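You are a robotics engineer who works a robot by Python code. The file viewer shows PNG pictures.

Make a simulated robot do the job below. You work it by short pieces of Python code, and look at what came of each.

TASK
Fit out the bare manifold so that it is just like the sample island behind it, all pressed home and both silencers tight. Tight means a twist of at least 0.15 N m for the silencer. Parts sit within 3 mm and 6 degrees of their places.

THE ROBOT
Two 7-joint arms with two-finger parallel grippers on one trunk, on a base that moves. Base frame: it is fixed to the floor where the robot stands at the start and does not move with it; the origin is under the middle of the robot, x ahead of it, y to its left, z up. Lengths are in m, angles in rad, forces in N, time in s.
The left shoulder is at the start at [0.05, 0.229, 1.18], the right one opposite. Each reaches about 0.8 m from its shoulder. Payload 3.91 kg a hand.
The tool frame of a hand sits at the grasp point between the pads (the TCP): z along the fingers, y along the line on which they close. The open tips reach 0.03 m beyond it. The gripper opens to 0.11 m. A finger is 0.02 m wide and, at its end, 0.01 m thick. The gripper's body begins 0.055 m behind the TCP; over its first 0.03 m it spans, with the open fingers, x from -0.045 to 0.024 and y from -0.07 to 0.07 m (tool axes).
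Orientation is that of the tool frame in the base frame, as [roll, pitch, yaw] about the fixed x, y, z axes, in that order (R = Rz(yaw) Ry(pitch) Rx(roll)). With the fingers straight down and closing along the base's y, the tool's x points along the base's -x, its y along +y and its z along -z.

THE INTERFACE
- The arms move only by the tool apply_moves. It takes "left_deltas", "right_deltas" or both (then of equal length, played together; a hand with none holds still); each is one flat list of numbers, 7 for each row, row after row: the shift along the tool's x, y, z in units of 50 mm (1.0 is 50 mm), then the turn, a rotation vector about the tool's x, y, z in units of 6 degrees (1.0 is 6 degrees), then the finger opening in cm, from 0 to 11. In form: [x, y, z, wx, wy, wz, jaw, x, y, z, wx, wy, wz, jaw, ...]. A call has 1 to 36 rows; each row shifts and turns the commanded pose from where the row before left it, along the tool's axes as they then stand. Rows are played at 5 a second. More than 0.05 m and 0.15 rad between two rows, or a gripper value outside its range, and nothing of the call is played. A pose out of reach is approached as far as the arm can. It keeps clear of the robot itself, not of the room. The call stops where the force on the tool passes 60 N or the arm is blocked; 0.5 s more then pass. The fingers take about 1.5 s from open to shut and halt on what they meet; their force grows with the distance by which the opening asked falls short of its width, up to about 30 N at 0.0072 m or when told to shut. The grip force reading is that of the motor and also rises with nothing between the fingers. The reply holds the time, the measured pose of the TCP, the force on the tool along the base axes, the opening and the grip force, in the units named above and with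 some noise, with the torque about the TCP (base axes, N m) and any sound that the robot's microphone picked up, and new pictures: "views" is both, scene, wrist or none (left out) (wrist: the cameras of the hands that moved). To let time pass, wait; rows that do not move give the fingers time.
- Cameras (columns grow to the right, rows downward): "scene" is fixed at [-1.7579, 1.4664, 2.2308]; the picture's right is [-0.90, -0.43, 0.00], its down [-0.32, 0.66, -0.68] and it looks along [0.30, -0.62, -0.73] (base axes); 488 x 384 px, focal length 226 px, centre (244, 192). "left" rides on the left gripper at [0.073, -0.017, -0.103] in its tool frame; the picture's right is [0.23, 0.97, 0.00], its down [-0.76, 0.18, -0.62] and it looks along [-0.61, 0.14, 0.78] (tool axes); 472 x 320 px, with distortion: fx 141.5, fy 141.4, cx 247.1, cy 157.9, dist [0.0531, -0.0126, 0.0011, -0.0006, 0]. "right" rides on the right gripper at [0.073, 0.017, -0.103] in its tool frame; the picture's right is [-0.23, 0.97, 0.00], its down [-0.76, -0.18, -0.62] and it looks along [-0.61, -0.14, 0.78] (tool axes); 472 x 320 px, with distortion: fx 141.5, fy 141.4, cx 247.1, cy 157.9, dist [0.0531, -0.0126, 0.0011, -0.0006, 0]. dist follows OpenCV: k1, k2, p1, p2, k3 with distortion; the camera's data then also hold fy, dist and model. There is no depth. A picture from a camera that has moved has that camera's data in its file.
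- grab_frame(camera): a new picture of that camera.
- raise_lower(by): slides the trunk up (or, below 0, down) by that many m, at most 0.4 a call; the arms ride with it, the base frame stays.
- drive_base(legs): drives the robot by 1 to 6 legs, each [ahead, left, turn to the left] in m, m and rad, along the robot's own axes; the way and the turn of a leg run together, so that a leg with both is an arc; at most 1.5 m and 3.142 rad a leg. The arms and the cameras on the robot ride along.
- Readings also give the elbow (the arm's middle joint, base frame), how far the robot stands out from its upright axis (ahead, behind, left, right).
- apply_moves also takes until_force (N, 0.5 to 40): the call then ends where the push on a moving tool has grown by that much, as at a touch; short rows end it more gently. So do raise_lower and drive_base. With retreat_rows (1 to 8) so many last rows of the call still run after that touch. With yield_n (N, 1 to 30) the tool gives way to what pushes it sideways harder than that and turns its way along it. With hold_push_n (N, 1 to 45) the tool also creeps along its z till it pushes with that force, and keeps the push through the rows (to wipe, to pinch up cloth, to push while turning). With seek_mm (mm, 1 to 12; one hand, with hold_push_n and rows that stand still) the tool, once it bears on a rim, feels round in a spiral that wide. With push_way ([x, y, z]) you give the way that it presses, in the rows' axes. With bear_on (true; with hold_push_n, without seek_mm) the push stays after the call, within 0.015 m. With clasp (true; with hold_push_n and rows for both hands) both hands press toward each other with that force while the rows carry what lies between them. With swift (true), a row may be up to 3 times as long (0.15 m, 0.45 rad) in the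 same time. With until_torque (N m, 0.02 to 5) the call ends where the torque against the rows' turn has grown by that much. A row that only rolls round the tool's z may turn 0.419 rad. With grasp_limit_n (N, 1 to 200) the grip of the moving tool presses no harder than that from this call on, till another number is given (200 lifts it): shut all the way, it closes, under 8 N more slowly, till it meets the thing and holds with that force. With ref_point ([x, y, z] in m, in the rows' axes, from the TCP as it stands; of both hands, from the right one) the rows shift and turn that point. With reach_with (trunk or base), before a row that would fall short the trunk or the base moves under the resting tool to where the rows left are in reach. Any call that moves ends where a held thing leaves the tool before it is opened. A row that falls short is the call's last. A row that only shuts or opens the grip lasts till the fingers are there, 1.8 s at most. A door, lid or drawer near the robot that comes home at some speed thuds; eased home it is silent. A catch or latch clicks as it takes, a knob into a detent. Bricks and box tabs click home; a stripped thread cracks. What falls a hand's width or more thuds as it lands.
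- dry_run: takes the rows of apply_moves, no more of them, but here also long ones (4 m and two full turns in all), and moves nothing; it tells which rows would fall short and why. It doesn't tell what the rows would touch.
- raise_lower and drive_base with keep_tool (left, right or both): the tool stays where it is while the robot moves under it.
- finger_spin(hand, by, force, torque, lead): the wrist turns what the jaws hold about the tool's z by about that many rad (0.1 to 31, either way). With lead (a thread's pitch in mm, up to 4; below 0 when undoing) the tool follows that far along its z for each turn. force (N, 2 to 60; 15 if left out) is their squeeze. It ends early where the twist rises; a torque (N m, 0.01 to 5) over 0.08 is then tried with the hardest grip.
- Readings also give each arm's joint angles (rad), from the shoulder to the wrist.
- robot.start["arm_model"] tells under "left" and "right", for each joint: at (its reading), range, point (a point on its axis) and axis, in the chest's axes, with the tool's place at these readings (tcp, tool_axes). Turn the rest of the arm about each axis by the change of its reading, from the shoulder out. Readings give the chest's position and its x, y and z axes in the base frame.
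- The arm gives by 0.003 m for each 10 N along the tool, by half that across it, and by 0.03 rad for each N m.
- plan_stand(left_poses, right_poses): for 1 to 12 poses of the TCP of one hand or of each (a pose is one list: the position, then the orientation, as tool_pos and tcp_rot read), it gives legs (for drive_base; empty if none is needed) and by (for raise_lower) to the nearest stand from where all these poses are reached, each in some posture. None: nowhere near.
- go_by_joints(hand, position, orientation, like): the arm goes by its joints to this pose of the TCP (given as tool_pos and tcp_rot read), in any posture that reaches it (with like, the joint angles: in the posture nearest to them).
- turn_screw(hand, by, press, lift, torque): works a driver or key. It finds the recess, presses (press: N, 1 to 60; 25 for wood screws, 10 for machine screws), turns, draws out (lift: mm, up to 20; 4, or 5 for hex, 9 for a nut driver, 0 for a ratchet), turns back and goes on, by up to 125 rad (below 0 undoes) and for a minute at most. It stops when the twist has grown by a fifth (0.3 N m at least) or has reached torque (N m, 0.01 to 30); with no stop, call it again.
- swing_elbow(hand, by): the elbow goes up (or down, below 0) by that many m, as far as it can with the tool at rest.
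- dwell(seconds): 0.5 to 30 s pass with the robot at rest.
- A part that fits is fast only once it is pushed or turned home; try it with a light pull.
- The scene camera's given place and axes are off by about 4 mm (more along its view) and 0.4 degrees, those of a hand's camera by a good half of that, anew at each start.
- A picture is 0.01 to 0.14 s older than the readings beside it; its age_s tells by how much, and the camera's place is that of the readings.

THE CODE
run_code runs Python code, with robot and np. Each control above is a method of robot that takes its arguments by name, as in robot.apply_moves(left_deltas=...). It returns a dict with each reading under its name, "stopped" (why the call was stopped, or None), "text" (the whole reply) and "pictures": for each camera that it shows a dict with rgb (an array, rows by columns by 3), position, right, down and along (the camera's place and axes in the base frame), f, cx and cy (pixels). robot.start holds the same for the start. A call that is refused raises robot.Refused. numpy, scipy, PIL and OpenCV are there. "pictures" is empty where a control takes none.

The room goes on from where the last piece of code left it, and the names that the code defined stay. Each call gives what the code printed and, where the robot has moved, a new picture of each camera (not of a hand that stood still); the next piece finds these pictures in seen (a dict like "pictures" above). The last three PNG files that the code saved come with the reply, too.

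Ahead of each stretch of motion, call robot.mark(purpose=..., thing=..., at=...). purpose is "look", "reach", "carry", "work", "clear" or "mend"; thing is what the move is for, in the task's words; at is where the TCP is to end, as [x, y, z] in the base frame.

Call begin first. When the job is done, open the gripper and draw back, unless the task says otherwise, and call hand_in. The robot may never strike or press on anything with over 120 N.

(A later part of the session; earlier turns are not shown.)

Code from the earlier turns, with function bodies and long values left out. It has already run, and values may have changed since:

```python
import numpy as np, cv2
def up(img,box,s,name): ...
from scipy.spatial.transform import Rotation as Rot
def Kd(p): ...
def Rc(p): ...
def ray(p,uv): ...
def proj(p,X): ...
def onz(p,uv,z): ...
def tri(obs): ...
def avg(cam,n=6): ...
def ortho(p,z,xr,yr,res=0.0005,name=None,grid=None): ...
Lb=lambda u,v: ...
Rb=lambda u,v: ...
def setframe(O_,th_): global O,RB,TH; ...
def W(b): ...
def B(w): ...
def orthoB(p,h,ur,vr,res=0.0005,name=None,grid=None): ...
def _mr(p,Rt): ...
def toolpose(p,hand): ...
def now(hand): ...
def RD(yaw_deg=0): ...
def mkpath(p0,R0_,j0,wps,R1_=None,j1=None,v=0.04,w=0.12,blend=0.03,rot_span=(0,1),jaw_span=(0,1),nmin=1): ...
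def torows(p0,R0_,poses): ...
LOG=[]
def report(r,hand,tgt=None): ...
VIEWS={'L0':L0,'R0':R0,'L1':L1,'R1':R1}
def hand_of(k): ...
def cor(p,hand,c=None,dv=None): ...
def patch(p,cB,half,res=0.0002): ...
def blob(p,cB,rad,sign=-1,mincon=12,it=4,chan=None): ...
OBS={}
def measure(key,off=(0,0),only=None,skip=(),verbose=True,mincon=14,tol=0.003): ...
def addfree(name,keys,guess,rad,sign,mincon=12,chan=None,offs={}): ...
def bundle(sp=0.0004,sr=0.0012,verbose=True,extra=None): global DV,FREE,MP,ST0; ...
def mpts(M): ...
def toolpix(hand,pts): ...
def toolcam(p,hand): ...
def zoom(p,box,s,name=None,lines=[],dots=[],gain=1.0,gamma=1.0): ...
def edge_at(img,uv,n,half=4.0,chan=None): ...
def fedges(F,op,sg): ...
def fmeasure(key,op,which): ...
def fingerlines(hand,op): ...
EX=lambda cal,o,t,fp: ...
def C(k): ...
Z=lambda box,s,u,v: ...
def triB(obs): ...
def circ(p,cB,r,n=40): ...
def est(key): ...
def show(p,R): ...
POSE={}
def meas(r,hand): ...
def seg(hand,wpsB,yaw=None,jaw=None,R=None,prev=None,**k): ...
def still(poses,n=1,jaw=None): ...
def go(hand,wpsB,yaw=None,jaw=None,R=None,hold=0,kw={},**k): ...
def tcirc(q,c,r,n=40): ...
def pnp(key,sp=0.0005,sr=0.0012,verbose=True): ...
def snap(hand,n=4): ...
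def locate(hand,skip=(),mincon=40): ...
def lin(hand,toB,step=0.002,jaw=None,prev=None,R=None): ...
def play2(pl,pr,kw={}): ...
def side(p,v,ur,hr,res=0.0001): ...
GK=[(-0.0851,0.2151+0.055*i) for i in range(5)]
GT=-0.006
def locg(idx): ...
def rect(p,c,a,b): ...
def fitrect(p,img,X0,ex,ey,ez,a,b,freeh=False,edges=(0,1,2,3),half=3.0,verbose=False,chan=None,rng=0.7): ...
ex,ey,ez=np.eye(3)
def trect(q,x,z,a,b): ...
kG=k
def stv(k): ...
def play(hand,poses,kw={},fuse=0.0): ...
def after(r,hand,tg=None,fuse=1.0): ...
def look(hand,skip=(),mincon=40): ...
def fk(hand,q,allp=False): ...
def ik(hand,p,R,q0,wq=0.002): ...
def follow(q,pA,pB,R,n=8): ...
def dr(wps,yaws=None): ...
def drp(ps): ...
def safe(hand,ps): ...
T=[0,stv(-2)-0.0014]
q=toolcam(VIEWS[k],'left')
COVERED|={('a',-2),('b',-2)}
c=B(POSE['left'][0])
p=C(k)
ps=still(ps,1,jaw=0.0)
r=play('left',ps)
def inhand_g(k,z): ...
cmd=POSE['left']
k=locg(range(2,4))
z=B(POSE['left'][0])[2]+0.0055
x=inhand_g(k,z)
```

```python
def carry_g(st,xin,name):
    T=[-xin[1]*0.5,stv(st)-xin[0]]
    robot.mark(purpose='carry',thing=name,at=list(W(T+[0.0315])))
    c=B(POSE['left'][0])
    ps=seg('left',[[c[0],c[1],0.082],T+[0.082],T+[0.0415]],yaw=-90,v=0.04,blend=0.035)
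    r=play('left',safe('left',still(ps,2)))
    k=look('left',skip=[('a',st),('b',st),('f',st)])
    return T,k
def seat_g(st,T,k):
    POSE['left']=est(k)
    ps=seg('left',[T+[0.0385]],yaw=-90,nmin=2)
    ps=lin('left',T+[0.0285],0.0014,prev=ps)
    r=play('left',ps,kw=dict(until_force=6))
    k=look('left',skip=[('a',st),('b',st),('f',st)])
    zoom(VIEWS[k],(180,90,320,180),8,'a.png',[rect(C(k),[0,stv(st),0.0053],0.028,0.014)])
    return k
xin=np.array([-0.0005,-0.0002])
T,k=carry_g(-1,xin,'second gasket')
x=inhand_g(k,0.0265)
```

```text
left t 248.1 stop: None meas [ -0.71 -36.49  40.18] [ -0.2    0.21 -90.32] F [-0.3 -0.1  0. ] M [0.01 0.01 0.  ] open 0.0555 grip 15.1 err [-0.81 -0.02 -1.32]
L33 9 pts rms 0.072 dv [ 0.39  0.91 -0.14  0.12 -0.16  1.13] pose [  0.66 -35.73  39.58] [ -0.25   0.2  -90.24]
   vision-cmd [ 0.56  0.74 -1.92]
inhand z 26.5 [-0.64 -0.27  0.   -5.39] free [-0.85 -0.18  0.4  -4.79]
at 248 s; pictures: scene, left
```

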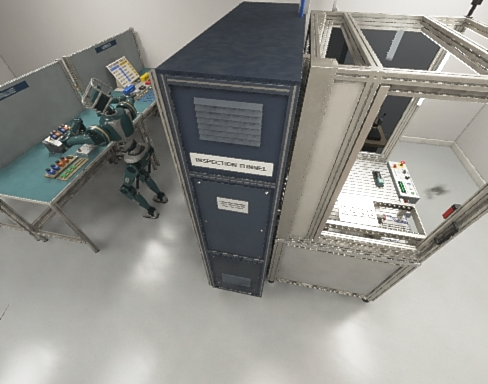

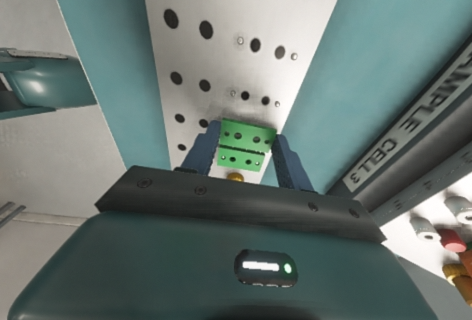

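```python
T=[0.0001,stv(-1)+0.0006]
k=seat_g(-1,T,k)
```

```text
left t 250.8 stop: stopped in row 10 (left hand): the force on the tool changed by as much as was asked; the commanded pose now lies on the row's line, as far along as the tool got meas [ -0.79 -36.93  33.95] [  0.19  -0.31 -89.94] F [-0.4  0.5  1.7] M [-0.01  0.   -0.02] open 0.0555 grip 15.4 err [-0.89 -0.56  5.45]
    ["stopped in row 10 (left hand): the force on the tool changed by as much as was asked; the commanded pose now lies on the row's line, as far along as the tool got"]
L34 9 pts rms 0.078 dv [ 0.6   0.41 -0.94  0.28 -0.38  2.04] pose [ -0.1  -36.16  33.22] [  0.2   -0.28 -89.76]
   vision-cmd [ 0.69  0.78 -0.73]
at 251 s; pictures: scene, left, a.png
```

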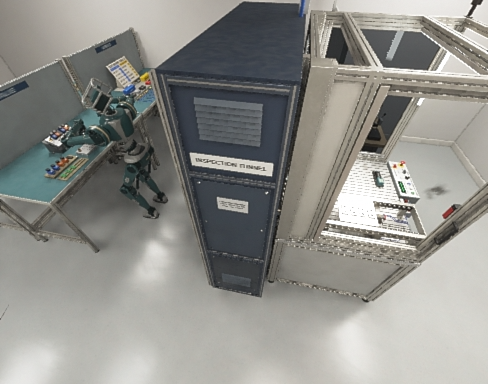

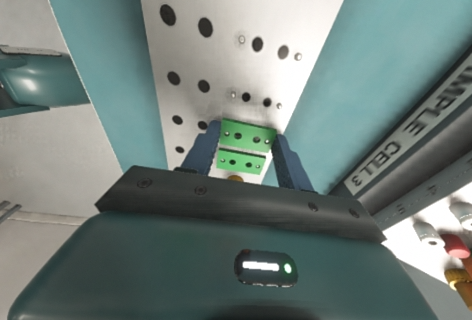

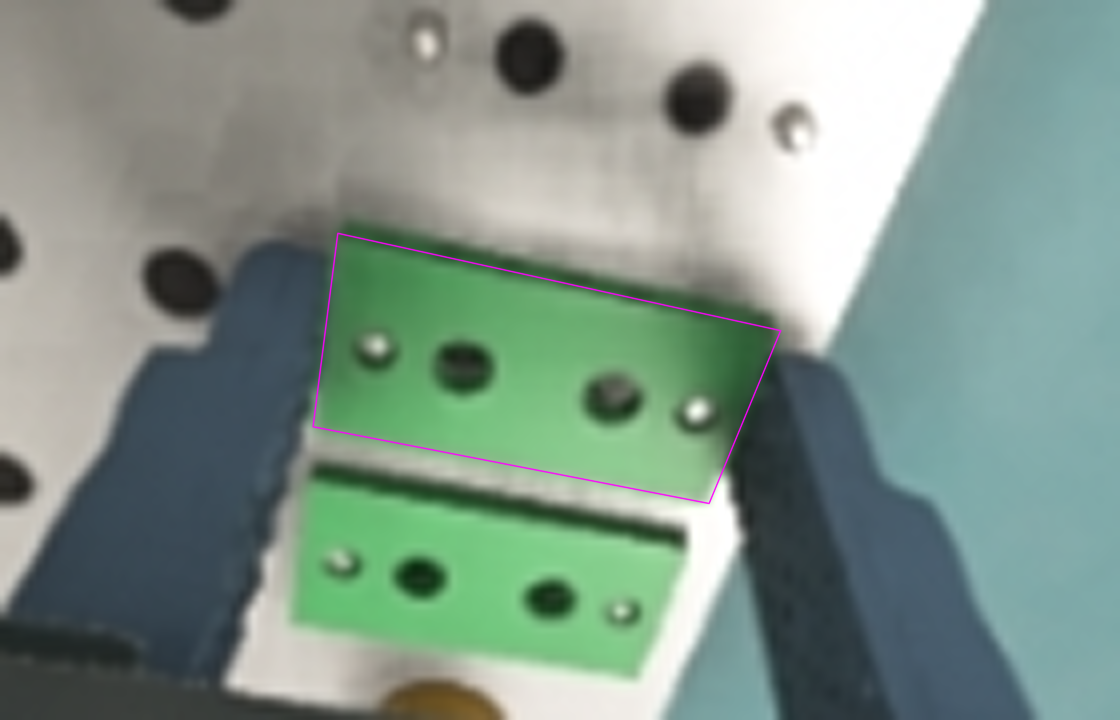

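```python
POSE['left']=est(k)
robot.mark(purpose='work',thing='second gasket',at=list(W(T+[0.032])))
r=play('left',still([(*POSE['left'],0.0)],3),kw=dict(hold_push_n=12))
k=look('left',skip=[('a',-1),('b',-1),('f',-1)])
x=inhand_g(k,0.0265)
zoom(VIEWS[k],(180,90,320,180),8,'a.png',[rect(C(k),[0,stv(-1),0.0053],0.028,0.014)])
```

```text
left t 251.7 stop: None meas [ -0.85 -37.45  33.55] [  0.32  -0.33 -89.9 ] F [-0.3  2.1 12.7] M [0.07 0.   0.02] open 0.0555 grip 15.4 err [-0.75 -1.29  0.33]
L35 8 pts rms 0.077 dv [ 0.32  1.4  -0.38  0.17 -0.27  2.75] pose [ -0.15 -36.18  33.08] [  0.34  -0.32 -89.76]
   vision-cmd [ 0.7   1.27 -0.47]
inhand z 26.5 [-0.48 -0.22  0.   -6.42] free [-1.24 -0.05  1.42 -5.71]
at 252 s; pictures: scene, a.png
```

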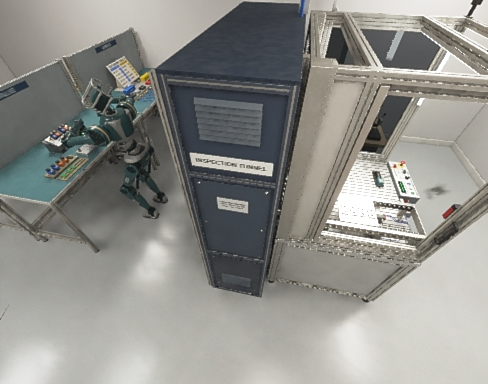

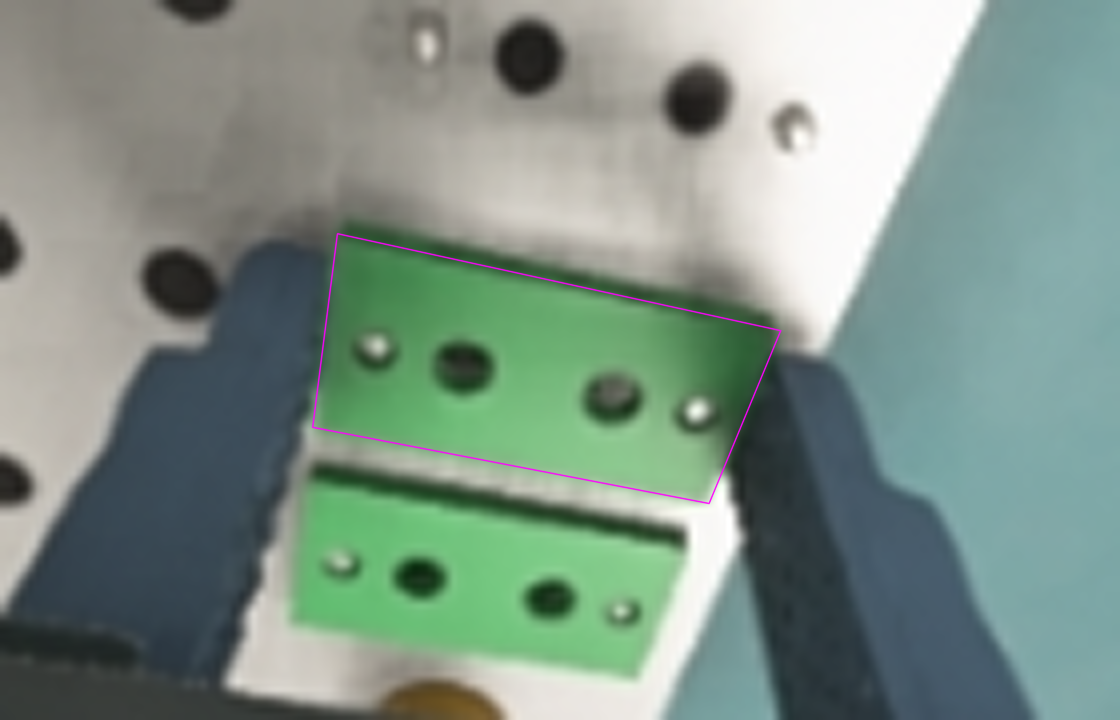

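```python
def blendR(Ra,Rb,w): return Rot.from_matrix([Ra,Rb]).mean([1-w,w]).as_matrix()
def setpose(hand,k,Rn,wr=0.5,dz=0.0):
    t,Rt=est(k);POSE[hand]=(t+[0,0,dz],blendR(Rn,Rt,wr))
def release_g(st,name,dz=0.0):
    robot.mark(purpose='clear',thing=name,at=list(POSE['left'][0]))
    r=play('left',[(*POSE['left'],6.6)])
    k=look('left',skip=[('a',st),('b',st),('f',st)]);p=C(k)
    print('placed gasket',(fitrect(p,VIEWS[k]['rgb'],W([0,stv(st),0.0055]),RB[:,0],RB[:,1],RB[:,2],0.028,0.014,freeh=True,half=2.0,rng=0.6)*1000).round(2))
    zoom(VIEWS[k],(180,90,320,180),8,'a.png',[rect(p,[0,stv(st),0.0055],0.028,0.014)])
    COVERED.update({('a',st),('b',st)});setpose('left',k,RD(-90),dz=dz)
def reach_g(i,name):
    c=B(POSE['left'][0])
    robot.mark(purpose='reach',thing=name,at=list(W([*GK[i],0.02])))
    ps=seg('left',[[c[0],c[1],0.082],[*GK[i],0.082],[*GK[i],0.0215]],yaw=-90,v=0.04,blend=0.035)
    r=play('left',safe('left',still(ps,2)));print(r['left_joint angles'])
    cmd=POSE['left']
    k=locg(range(i,min(5,i+3)));print('vision-cmd',((B(POSE['left'][0])-B(cmd[0]))*1000).round(2))
    g=fitrect(C(k),VIEWS[k]['rgb'],W([*GK[i],GT]),RB[:,0],RB[:,1],RB[:,2],0.028,0.014,freeh=True,half=2.0,rng=0.6);print('gasket',(g*1000).round(2))
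    setpose('left',k,RD(-90));return k
def grip_g(i):
    ps=seg('left',[[*GK[i],0.0198]],yaw=-90,jaw=6.2,nmin=2)
    r=play('left',still(ps,1,jaw=0.0))
    cmd=POSE['left']
    k=locg(range(i+1,min(5,i+3)));print('vision-cmd',((B(POSE['left'][0])-B(cmd[0]))*1000).round(2))
    z=(B(POSE['left'][0])[2]+B(meas(r,'left')[0])[2])/2+0.006
    x=inhand_g(k,z);POSE['left']=((cmd[0]+POSE['left'][0])/2,cmd[1])
    zoom(VIEWS[k],(180,90,320,180),8,'b.png',[trect(toolcam(VIEWS[k],'left'),x,z,0.014,0.028)])
    return x,z
release_g(-1,'second gasket',dz=-0.004)
k=reach_g(2,'third gasket')
```

```text
left t 252.8 stop: None meas [ -0.12 -36.87  32.68] [  0.14  -0.34 -89.83] F [0.6 0.3 0.8] M [-0.    0.03  0.02] open 0.0659 grip 0.2 err [ 0.73  0.58 -0.87]
  drop [('n', -2)]
L36 7 pts rms 0.058 dv [ 0.17  0.51 -0.29  0.1  -0.25  0.22] pose [  0.48 -36.05  32.13] [  0.15  -0.34 -89.77]
   vision-cmd [ 1.33  1.4  -1.42]
placed gasket [ 0.5  -0.51 -0.21  6.88]
left t 256.9 stop: None meas [-86.13 323.07  21.77] [ -0.26   0.02 -89.87] F [-0.  -0.6 -0.4] M [ 0.01 -0.02  0.  ] open 0.0659 grip 0.1 err [-1.03 -2.03  0.27]
[1.087, 1.29, -1.281, 2.059, 1.377, -1.48, -0.805]
L37 4 pts rms 0.05 dv [-0.01 -0.85  0.48 -0.1   0.04  0.63] pose [-86.34 322.96  21.18] [ -0.21  -0.02 -89.76]
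vision-cmd [-1.24 -2.14 -0.32]
gasket [-0.19 -0.82 -0.35  1.21]
at 257 s; pictures: scene, left, a.png
```

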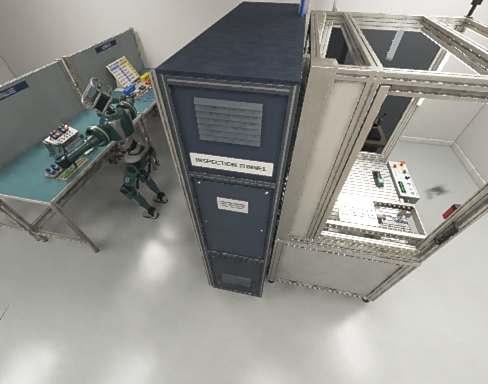

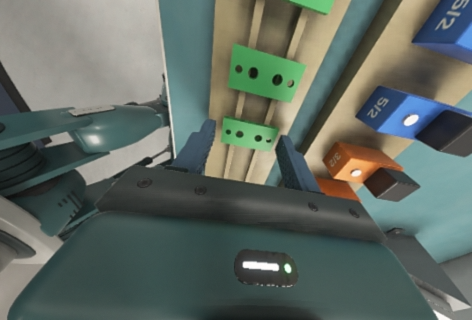

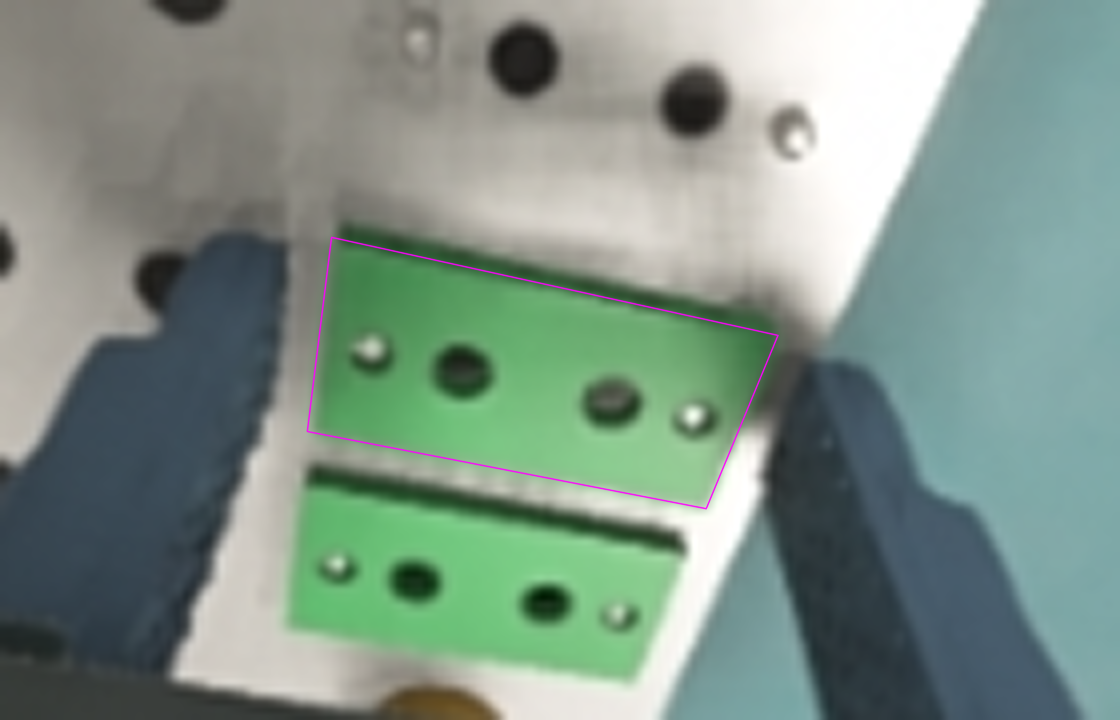

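```python
GK[2]=(-0.0852,0.3245);GK[3]=(-0.0854,0.3793);GK[4]=(-0.0855,0.4340)
x,z=grip_g(2)
assert 0.054<LOG[-1]['left_opening']<0.057
T,k=carry_g(0,x,'third gasket')
x=inhand_g(k,z)
```

```text
left t 258.2 stop: None meas [-85.46 325.55  19.94] [ -0.26   0.01 -90.22] F [-0.9  0.   0. ] M [-0.01  0.01  0.01] open 0.056 grip 14.7 err [-0.26  1.05  0.14]
L38 2 pts rms 0.081 dv [ 1.19 -1.05  0.66  0.08 -0.1  -0.25] pose [-85.25 324.88  19.8 ] [ -0.2   -0.04 -90.17]
vision-cmd [-0.05  0.38 -0.  ]
inhand z 25.87 [-0.47 -0.11  0.   -3.07] free [-0.59 -0.09  0.22 -3.15]
left t 261.9 stop: None meas [-0.31  0.49 40.9 ] [ -0.35   0.02 -90.26] F [ 0.4 -0.3  0.2] M [ 0.03  0.02 -0.02] open 0.056 grip 15.0 err [-0.37  0.02 -0.6 ]
L39 9 pts rms 0.08 dv [ 0.49  1.47 -0.23  0.16 -0.26  1.97] pose [ 0.28  1.67 39.93] [ -0.36  -0.02 -90.12]
   vision-cmd [ 0.22  1.21 -1.57]
inhand z 25.87 [-0.6  -0.22 -0.   -3.32] free [-0.32 -0.34 -0.56 -3.37]
at 262 s; pictures: scene, left, b.png
```

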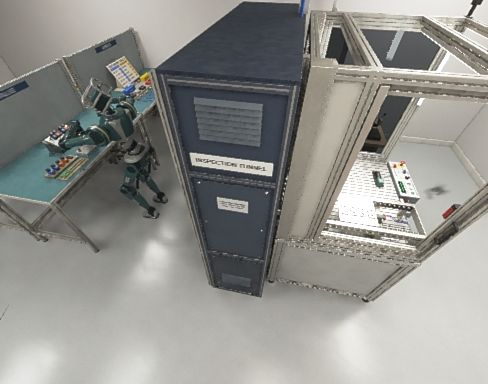

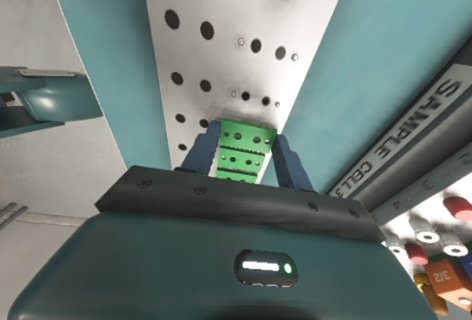

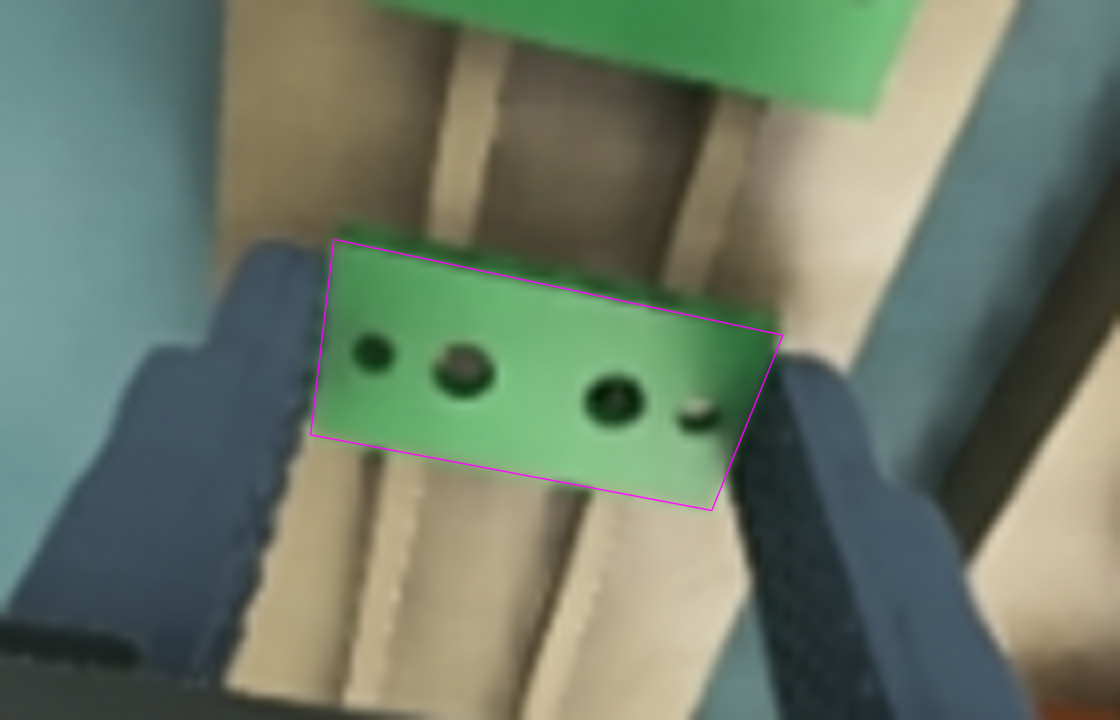

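```python
def seat_g(st,T,k):
    setpose('left',k,RD(-90))
    ps=seg('left',[T+[0.0385]],yaw=-90,nmin=2)
    ps=lin('left',T+[0.0275],0.0014,prev=ps)
    r=play('left',ps,kw=dict(until_force=8))
    k=look('left',skip=[('a',st),('b',st),('f',st)])
    setpose('left',k,RD(-90))
    zoom(VIEWS[k],(180,90,320,180),8,'a.png',[rect(C(k),[0,stv(st),0.0053],0.028,0.014)])
    return k
T=[0.0001,stv(0)+0.00065]
k=seat_g(0,T,k)
```

```text
left t 264.9 stop: stopped in row 10 (left hand): the force on the tool changed by as much as was asked; the commanded pose now lies on the row's line, as far along as the tool got meas [-0.86 -0.3  32.05] [  0.04   0.04 -90.18] F [-0.2 -0.4 -0.2] M [-0.01  0.01  0.01] open 0.056 grip 14.9 err [-0.96 -0.95  4.55]
    ["stopped in row 10 (left hand): the force on the tool changed by as much as was asked; the commanded pose now lies on the row's line, as far along as the tool got"]
L40 8 pts rms 0.075 dv [ 0.65  1.   -0.27 -0.08 -0.21  1.29] pose [-0.42  0.63 31.78] [  0.05   0.08 -90.12]
   vision-cmd [ 0.44  0.93 -0.26]
at 265 s; pictures: scene, left, a.png
```

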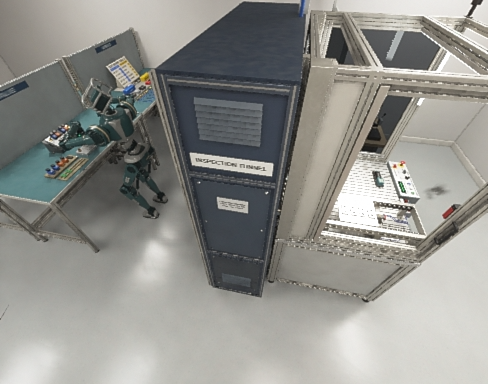

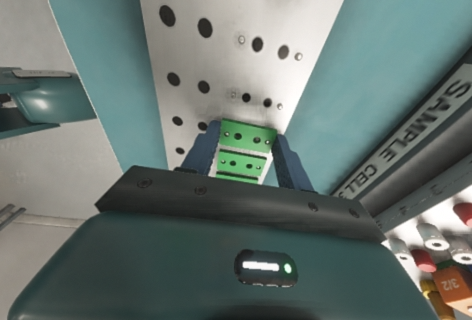

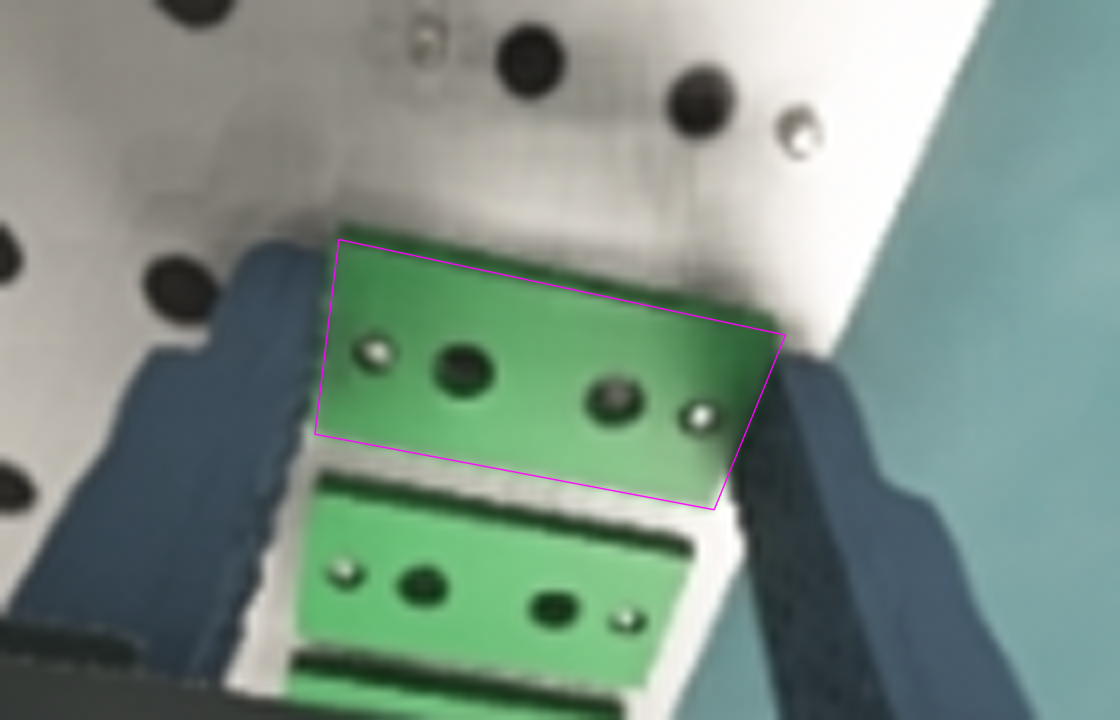

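```python
release_g(0,'third gasket')
k=reach_g(3,'fourth gasket')
```

```text
left t 265.4 stop: None meas [-0.87 -0.26 32.04] [  0.02   0.04 -90.18] F [ 0.7  0.7 -0.6] M [0.02 0.   0.  ] open 0.0657 grip 0.0 err [-0.45 -0.89  0.26]
  drop [('n', -1)]
L41 7 pts rms 0.056 dv [ 0.64  0.96 -0.32  0.07 -0.27  0.67] pose [-0.45  0.69 31.73] [  0.03   0.08 -90.15]
   vision-cmd [-0.03  0.06 -0.05]
placed gasket [-0.47 -0.26 -0.64  5.88]
left t 269.5 stop: None meas [-84.44 378.64  20.93] [  0.04  -0.01 -90.29] F [ 0.5 -0.   0.2] M [-0.02  0.01 -0.01] open 0.0657 grip 0.1 err [ 0.96 -0.66 -0.57]
[1.079, 1.398, -1.288, 1.977, 1.414, -1.417, -0.995]
L42 4 pts rms 0.099 dv [-1.01 -0.57 -0.28  0.11  0.   -0.26] pose [-85.57 378.32  20.33] [  0.11  -0.02 -90.2 ]
vision-cmd [-0.17 -0.98 -1.17]
gasket [ 0.09 -0.37  0.19  2.28]
at 270 s; pictures: scene, left, a.png
```

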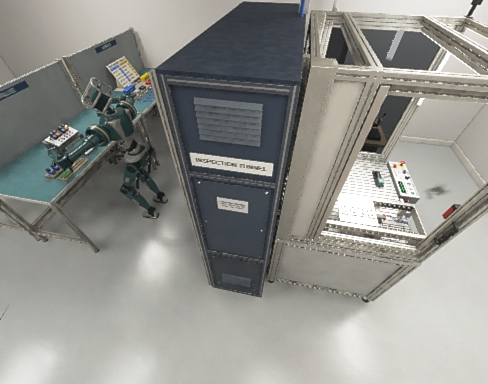

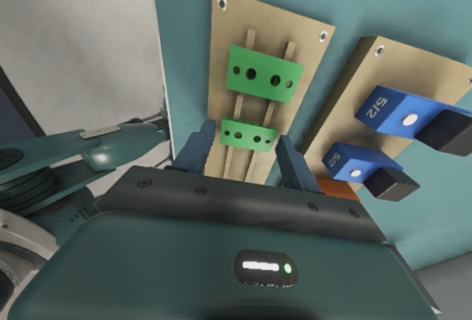

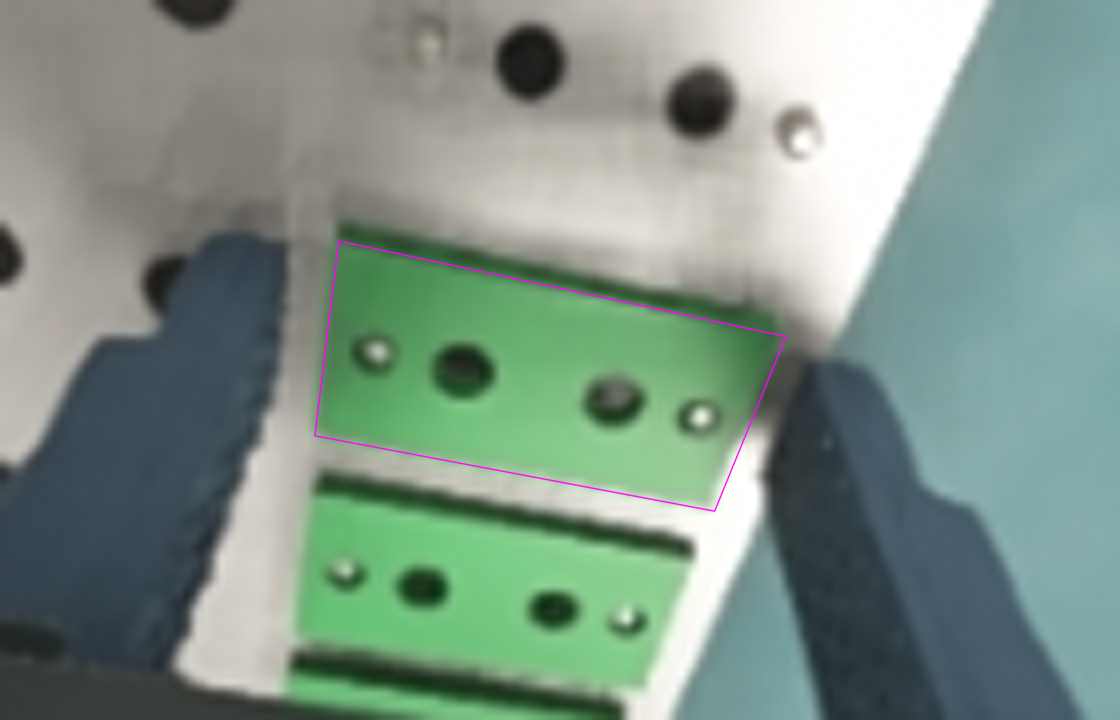

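```python
x,z=grip_g(3)
assert 0.054<LOG[-1]['left_opening']<0.057
T,k=carry_g(1,x,'fourth gasket')
x=inhand_g(k,z)
```

```text
left t 270.6 stop: None meas [-84.88 379.54  20.92] [  0.08  -0.   -89.86] F [0.3 0.5 0.5] M [ 0.02 -0.    0.  ] open 0.0556 grip 14.7 err [0.52 0.24 1.12]
L43 2 pts rms 0.065 dv [-1.36 -0.47  0.09 -0.02  0.06  0.03] pose [-85.86 379.03  20.89] [  0.13  -0.01 -89.88]
vision-cmd [-0.46 -0.27  1.09]
inhand z 26.9 [-0.67  0.02 -0.    4.39] free [-0.36 -0.14 -0.57  4.2 ]
left t 274.5 stop: None meas [-0.1  38.04 41.64] [  0.02   0.   -89.77] F [-0.2 -1.3  0.2] M [-0.05  0.05  0.05] open 0.0556 grip 14.1 err [-0.09  0.38  0.14]
L44 6 pts rms 0.054 dv [ 0.39  1.11  0.16 -0.14  0.03  0.62] pose [ 1.03 38.86 41.6 ] [ -0.01  -0.01 -89.68]
   vision-cmd [1.04 1.21 0.1 ]
inhand z 26.9 [-0.76 -0.05 -0.    3.95] free [-0.45 -0.19 -0.56  1.42]
at 275 s; pictures: scene, left, b.png
```

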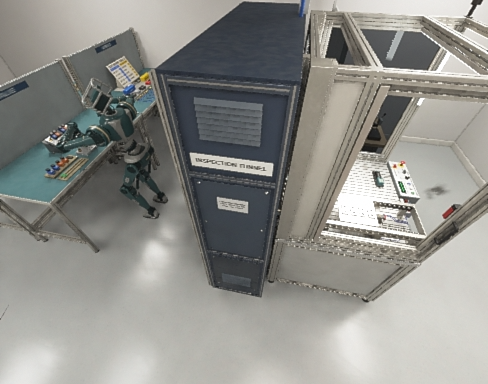

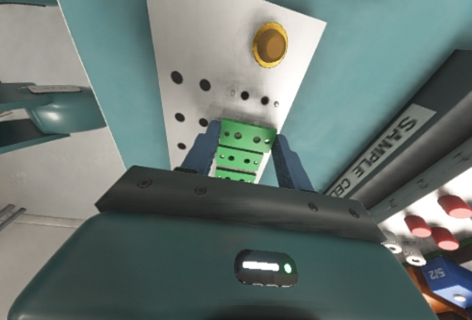

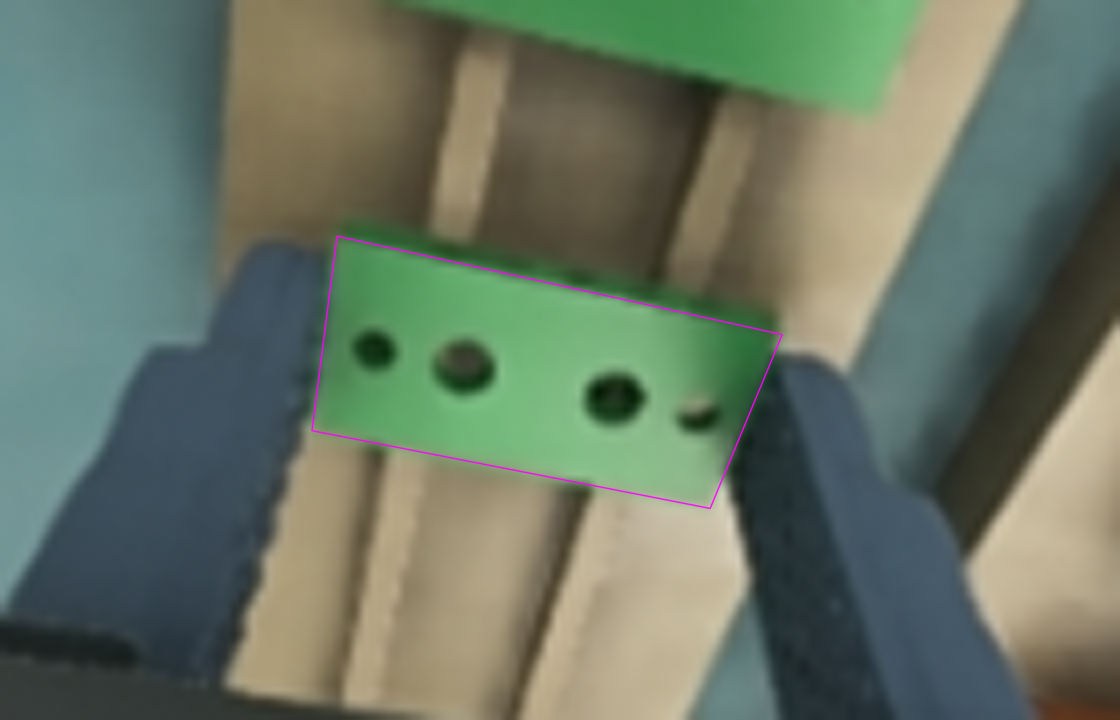

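```python
T=[0.0004,stv(1)+0.0007]
k=seat_g(1,T,k)
```

```text
left t 277.3 stop: stopped in row 10 (left hand): the force on the tool changed by as much as was asked; the commanded pose now lies on the row's line, as far along as the tool got meas [-0.42 36.43 32.76] [  0.01   0.03 -89.82] F [-0.8  0.   0.6] M [-0.01  0.   -0.02] open 0.0556 grip 14.8 err [-0.82 -1.25  5.26]
    ["stopped in row 10 (left hand): the force on the tool changed by as much as was asked; the commanded pose now lies on the row's line, as far along as the tool got"]
L45 6 pts rms 0.079 dv [-0.06  1.55 -0.3  -0.02 -0.03  1.72] pose [ 0.09 37.52 32.08] [ -0.01   0.05 -89.71]
   vision-cmd [ 0.51  1.09 -0.68]
at 277 s; pictures: scene, left, a.png
```

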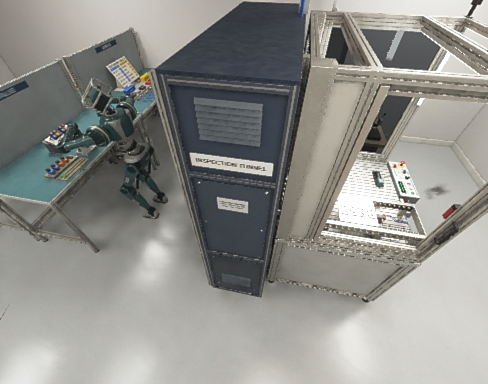

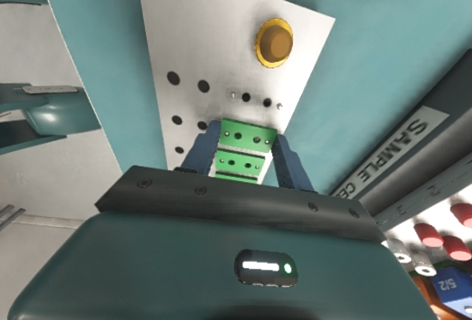

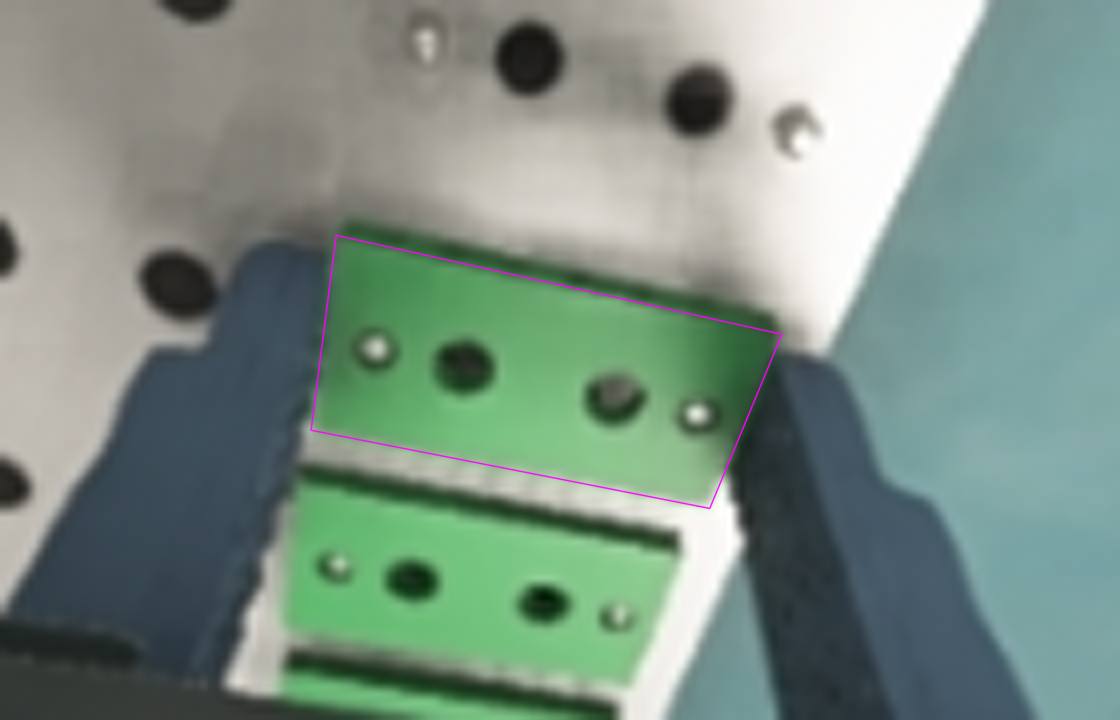

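```python
release_g(1,'fourth gasket')
k=reach_g(4,'fifth gasket')
```

```text
left t 277.8 stop: None meas [-0.37 36.52 32.37] [ -0.     0.02 -90.09] F [-0.2  0.3 -0.5] M [ 0.05 -0.03 -0.02] open 0.0657 grip 0.1 err [-0.46 -1.    0.29]
  drop [('n', 0)]
L46 5 pts rms 0.052 dv [-0.2   1.48  0.24  0.13  0.01 -0.3 ] pose [ 0.02 37.58 31.94] [  0.03   0.05 -90.02]
   vision-cmd [-0.07  0.05 -0.14]
placed gasket [ 0.14 -0.14 -0.54  5.84]
left t 282.1 stop: None meas [-83.87 433.8   21.33] [ -0.01   0.01 -90.1 ] F [ 0.  -0.3  0.8] M [0.   0.   0.01] open 0.0657 grip 0.1 err [ 1.63 -0.2  -0.17]
[1.044, 1.473, -1.25, 1.868, 1.463, -1.391, -1.173]
L47 2 pts rms 0.088 dv [-1.   -1.02  0.2  -0.07  0.   -0.16] pose [-84.87 432.91  21.81] [  0.02   0.03 -90.04]
vision-cmd [ 0.63 -1.09  0.31]
gasket [ 0.01 -0.05  0.93  0.27]
at 282 s; pictures: scene, left, a.png
```

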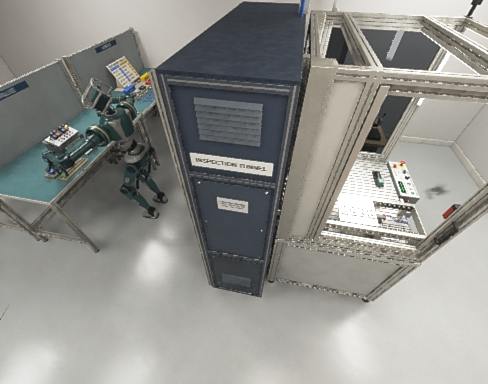

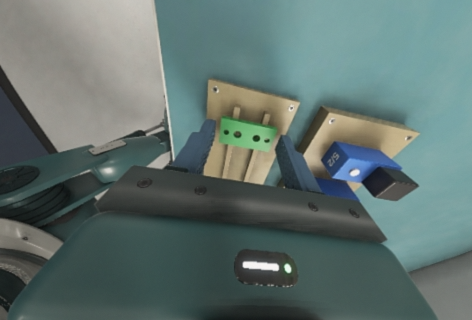

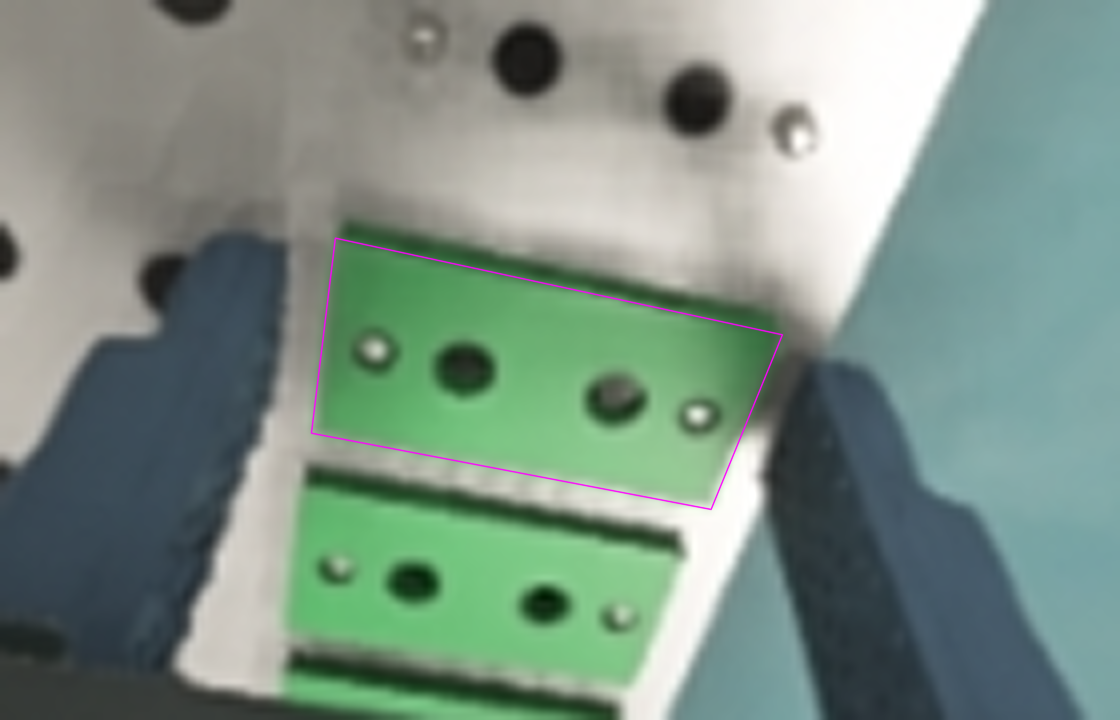

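```python
x,z=grip_g(4)
assert 0.054<LOG[-1]['left_opening']<0.057
T,k=carry_g(2,x,'fifth gasket')
x=inhand_g(k,z)
print(OBS[k].keys())
for kk in ['L44','L45','L46',k]:
    p=C(kk)
    for st in ([0] if kk!=k else [0,1]):
        print(kk,st,(fitrect(p,VIEWS[kk]['rgb'],W([0,stv(st),0.005]),RB[:,0],RB[:,1],RB[:,2],0.028,0.014,half=2.0,rng=0.6,edges=(0,1,3))*1000).round(2))
p=C(k)
zoom(VIEWS[k],(150,20,330,180),7,'a.png',[circ(p,[0,0.113,0.010],0.012),circ(p,[0,0.113,0.0335],0.0065),rect(p,[0,stv(1),0.005],0.028,0.014)])
```

```text
left t 283.2 stop: None meas [-84.78 434.08  19.22] [ -0.03   0.02 -90.05] F [ 0.6 -0.2 -0.2] M [-0.01  0.02 -0.01] open 0.0558 grip 14.9 err [ 0.72  0.08 -0.58]
vision-cmd [ 1.18 -0.09 -1.31]
inhand z 24.85 [-0.08 -0.04  0.   -1.01] free [-0.36 -0.06  0.52 -1.32]
left t 287.1 stop: None meas [-1.7  74.16 41.32] [ -0.04   0.05 -90.05] F [-0.6 -0.2 -1. ] M [0.01 0.01 0.01] open 0.0558 grip 15.0 err [-1.72  0.13 -0.18]
L49 2 pts rms 0.156 dv [ 0.56  1.3  -0.11  0.11 -0.16  0.31] pose [-1.23 75.29 40.98] [ -0.03   0.11 -90.02]
   vision-cmd [-1.25  1.26 -0.52]
inhand z 24.85 [-0.09 -0.28  0.   -1.88] free [-0.35 -0.15  0.45 -1.97]
dict_keys([('n', 1), ('n', 2)])
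L44 0 [-0.79 -4.31  0.   -8.39]
L45 0 [-0.64 -3.95 -0.   -8.81]
L46 0 [-0.62 -3.97 -0.   -1.74]
L49 0 [-0.65 -0.    0.    7.14]
L49 1 [ 0.13 -4.23 -0.    0.07]
at 287 s; pictures: scene, left, b.png, a.png
```

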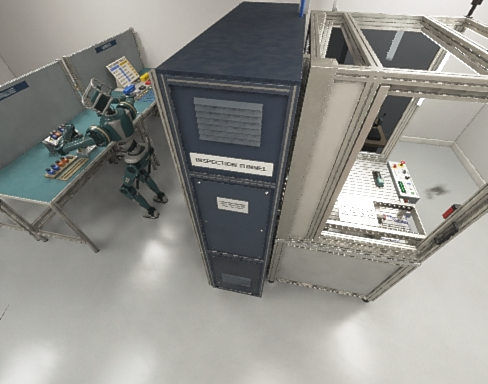

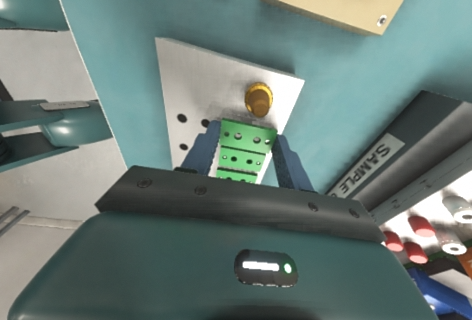

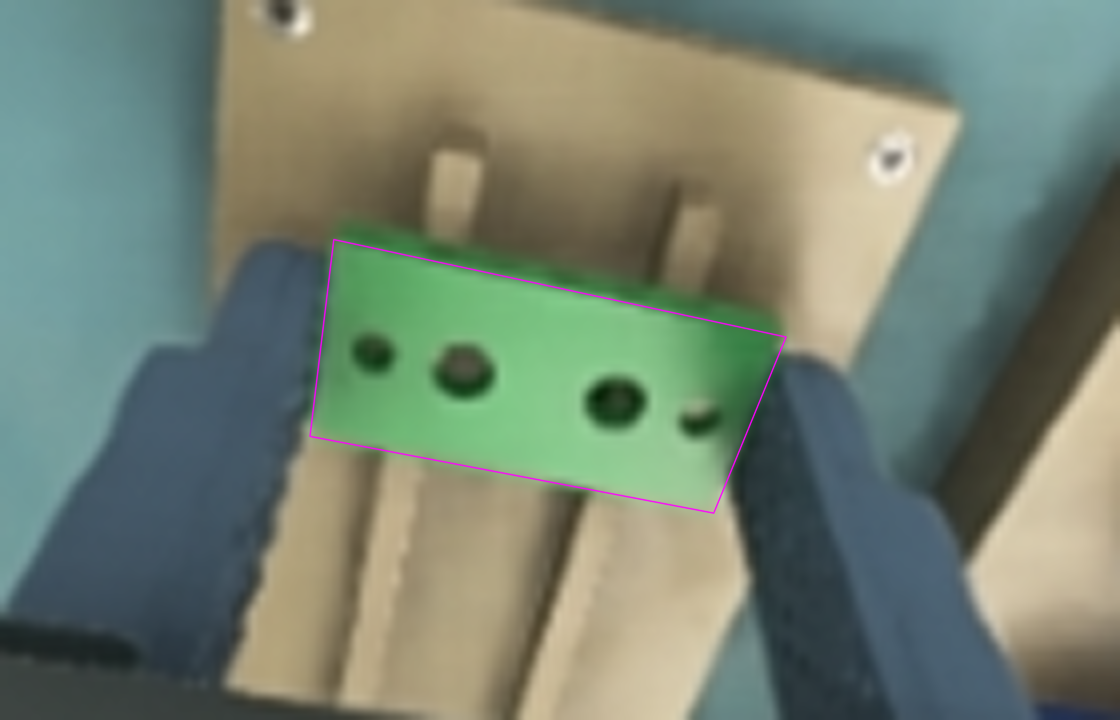

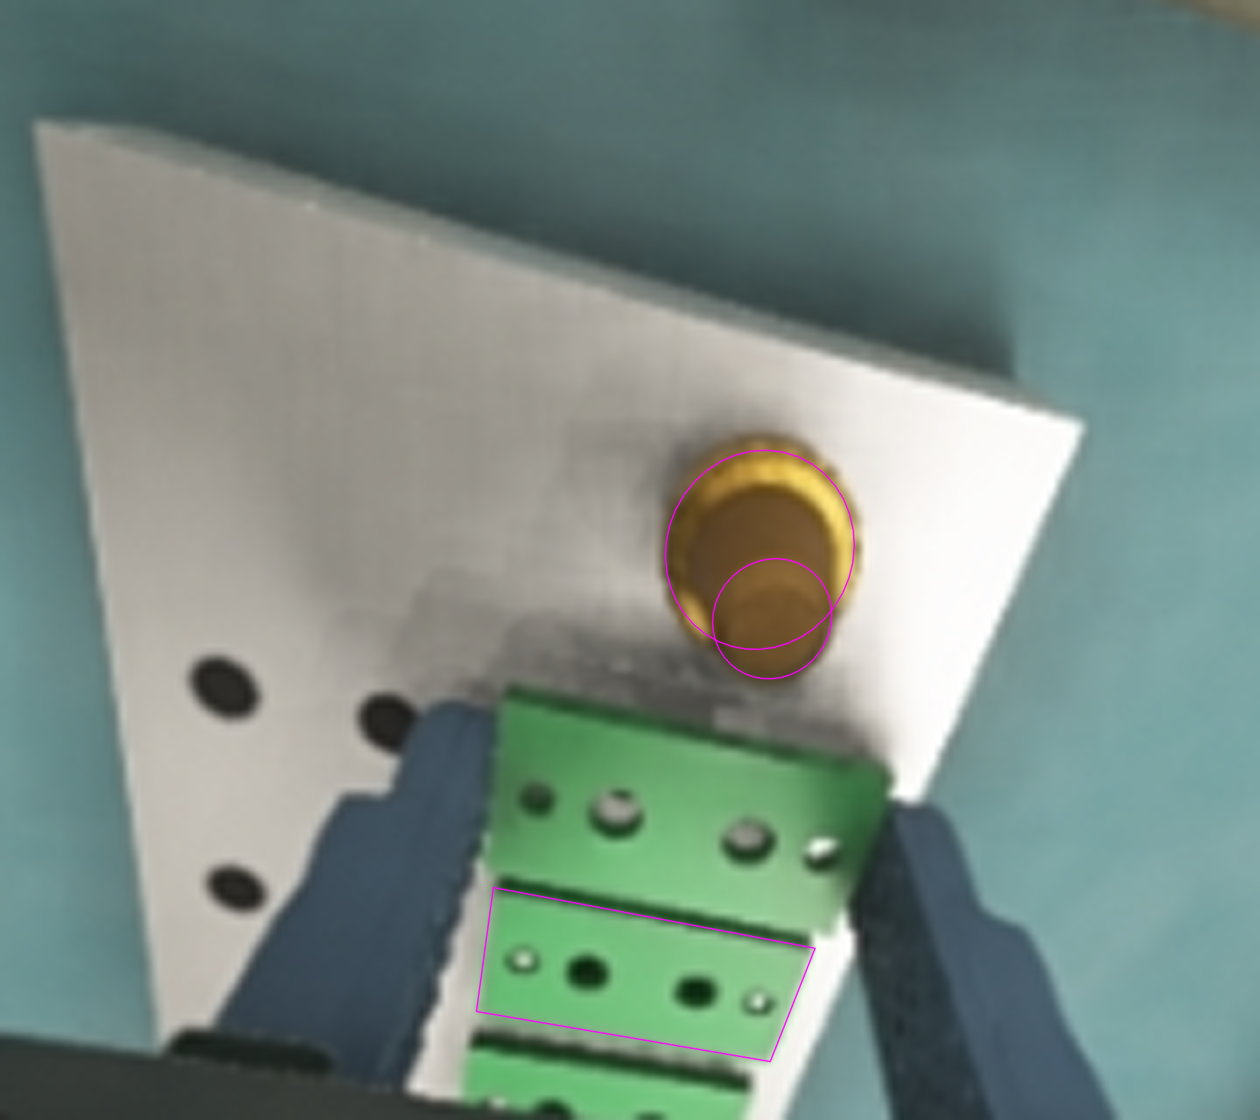

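```python
ED={'far':0.0373,'near':-0.0872,'left':0.136,'right':-0.136}
def edge_pt(e,s,val=None):
    val=ED[e] if val is None else val
    return np.array([val,s,0.]) if e in('far','near') else np.array([s,val,0.])
def occluded(uv,hand,op):
    # gripper body and fingers in the picture
    if uv[1]>150 or not(6<uv[0]<465 and 6<uv[1]): return True
    for sg in(-1,1):
        P=[[x,sg*(op/2+y),z] for x in(-0.014,0.014) for y,z in[(-0.004,0.034),(0.016,0.034),(0.028,-0.03),(-0.004,-0.03)]]
        hull=cv2.convexHull(toolpix(hand,P).astype(np.float32))
        if cv2.pointPolygonTest(hull,(float(uv[0]),float(uv[1])),False)>=0: return True
    return False
def edge_obs(key,op,p=None):
    p=C(key) if p is None else p;out=[];h=hand_of(key)
    for e in ED:
        for s in (np.arange(-0.128,0.13,0.008) if e in('far','near') else np.arange(-0.08,0.032,0.008)):
            A=proj(p,W(edge_pt(e,s)))
            if occluded(A,h,op): continue
            Bq=proj(p,W(edge_pt(e,s+0.001)));t=(Bq-A)/np.linalg.norm(Bq-A);n=np.array([-t[1],t[0]])
            m=edge_at(VIEWS[key]['rgb'],A,n,2.8)
            if m: out.append((e,s,m[0],n))
    return out
acc={e:[] for e in ED}
for kk in ['L26','L27','L28','L30','L33','L34','L36','L39','L40','L41','L44','L45','L46']:
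    p=C(kk);ob=edge_obs(kk,0.06);s=kk
    for e in ED:
        v=[B(onz(p,o[2],O[2]))[0 if e in('far','near') else 1] for o in ob if o[0]==e]
        if len(v)>3: acc[e].append(np.median(v));s+=' %s %.2f(%.2f,%d)'%(e,np.median(v)*1000,1000*np.median(np.abs(v-np.median(v))),len(v))
    print(s)
```

```text
L26 far 36.88(0.05,12) near -86.42(0.10,13)
L27 far 36.79(0.06,11) near -86.51(0.07,13)
L28 far 36.78(0.04,11) near -86.42(0.04,13)
L30 far 36.86(0.02,11) near -86.45(0.07,13)
L33 far 36.81(0.09,12) near -86.44(0.05,13)
L34 far 36.83(0.08,11) near -86.44(0.05,13)
L36 far 36.76(0.02,11) near -86.35(0.06,13)
L39 far 36.78(0.03,12) near -86.54(0.10,13)
L40 far 36.79(0.03,11) near -86.39(0.08,13)
L41 far 36.79(0.05,11) near -86.42(0.07,13)
L44 far 36.75(0.07,10) near -86.45(0.09,14)
L45 far 36.78(0.05,10) near -86.39(0.04,13)
L46 far 36.75(0.05,10) near -86.37(0.07,13)
at 287 s; pictures: none, as the robot has not moved
```

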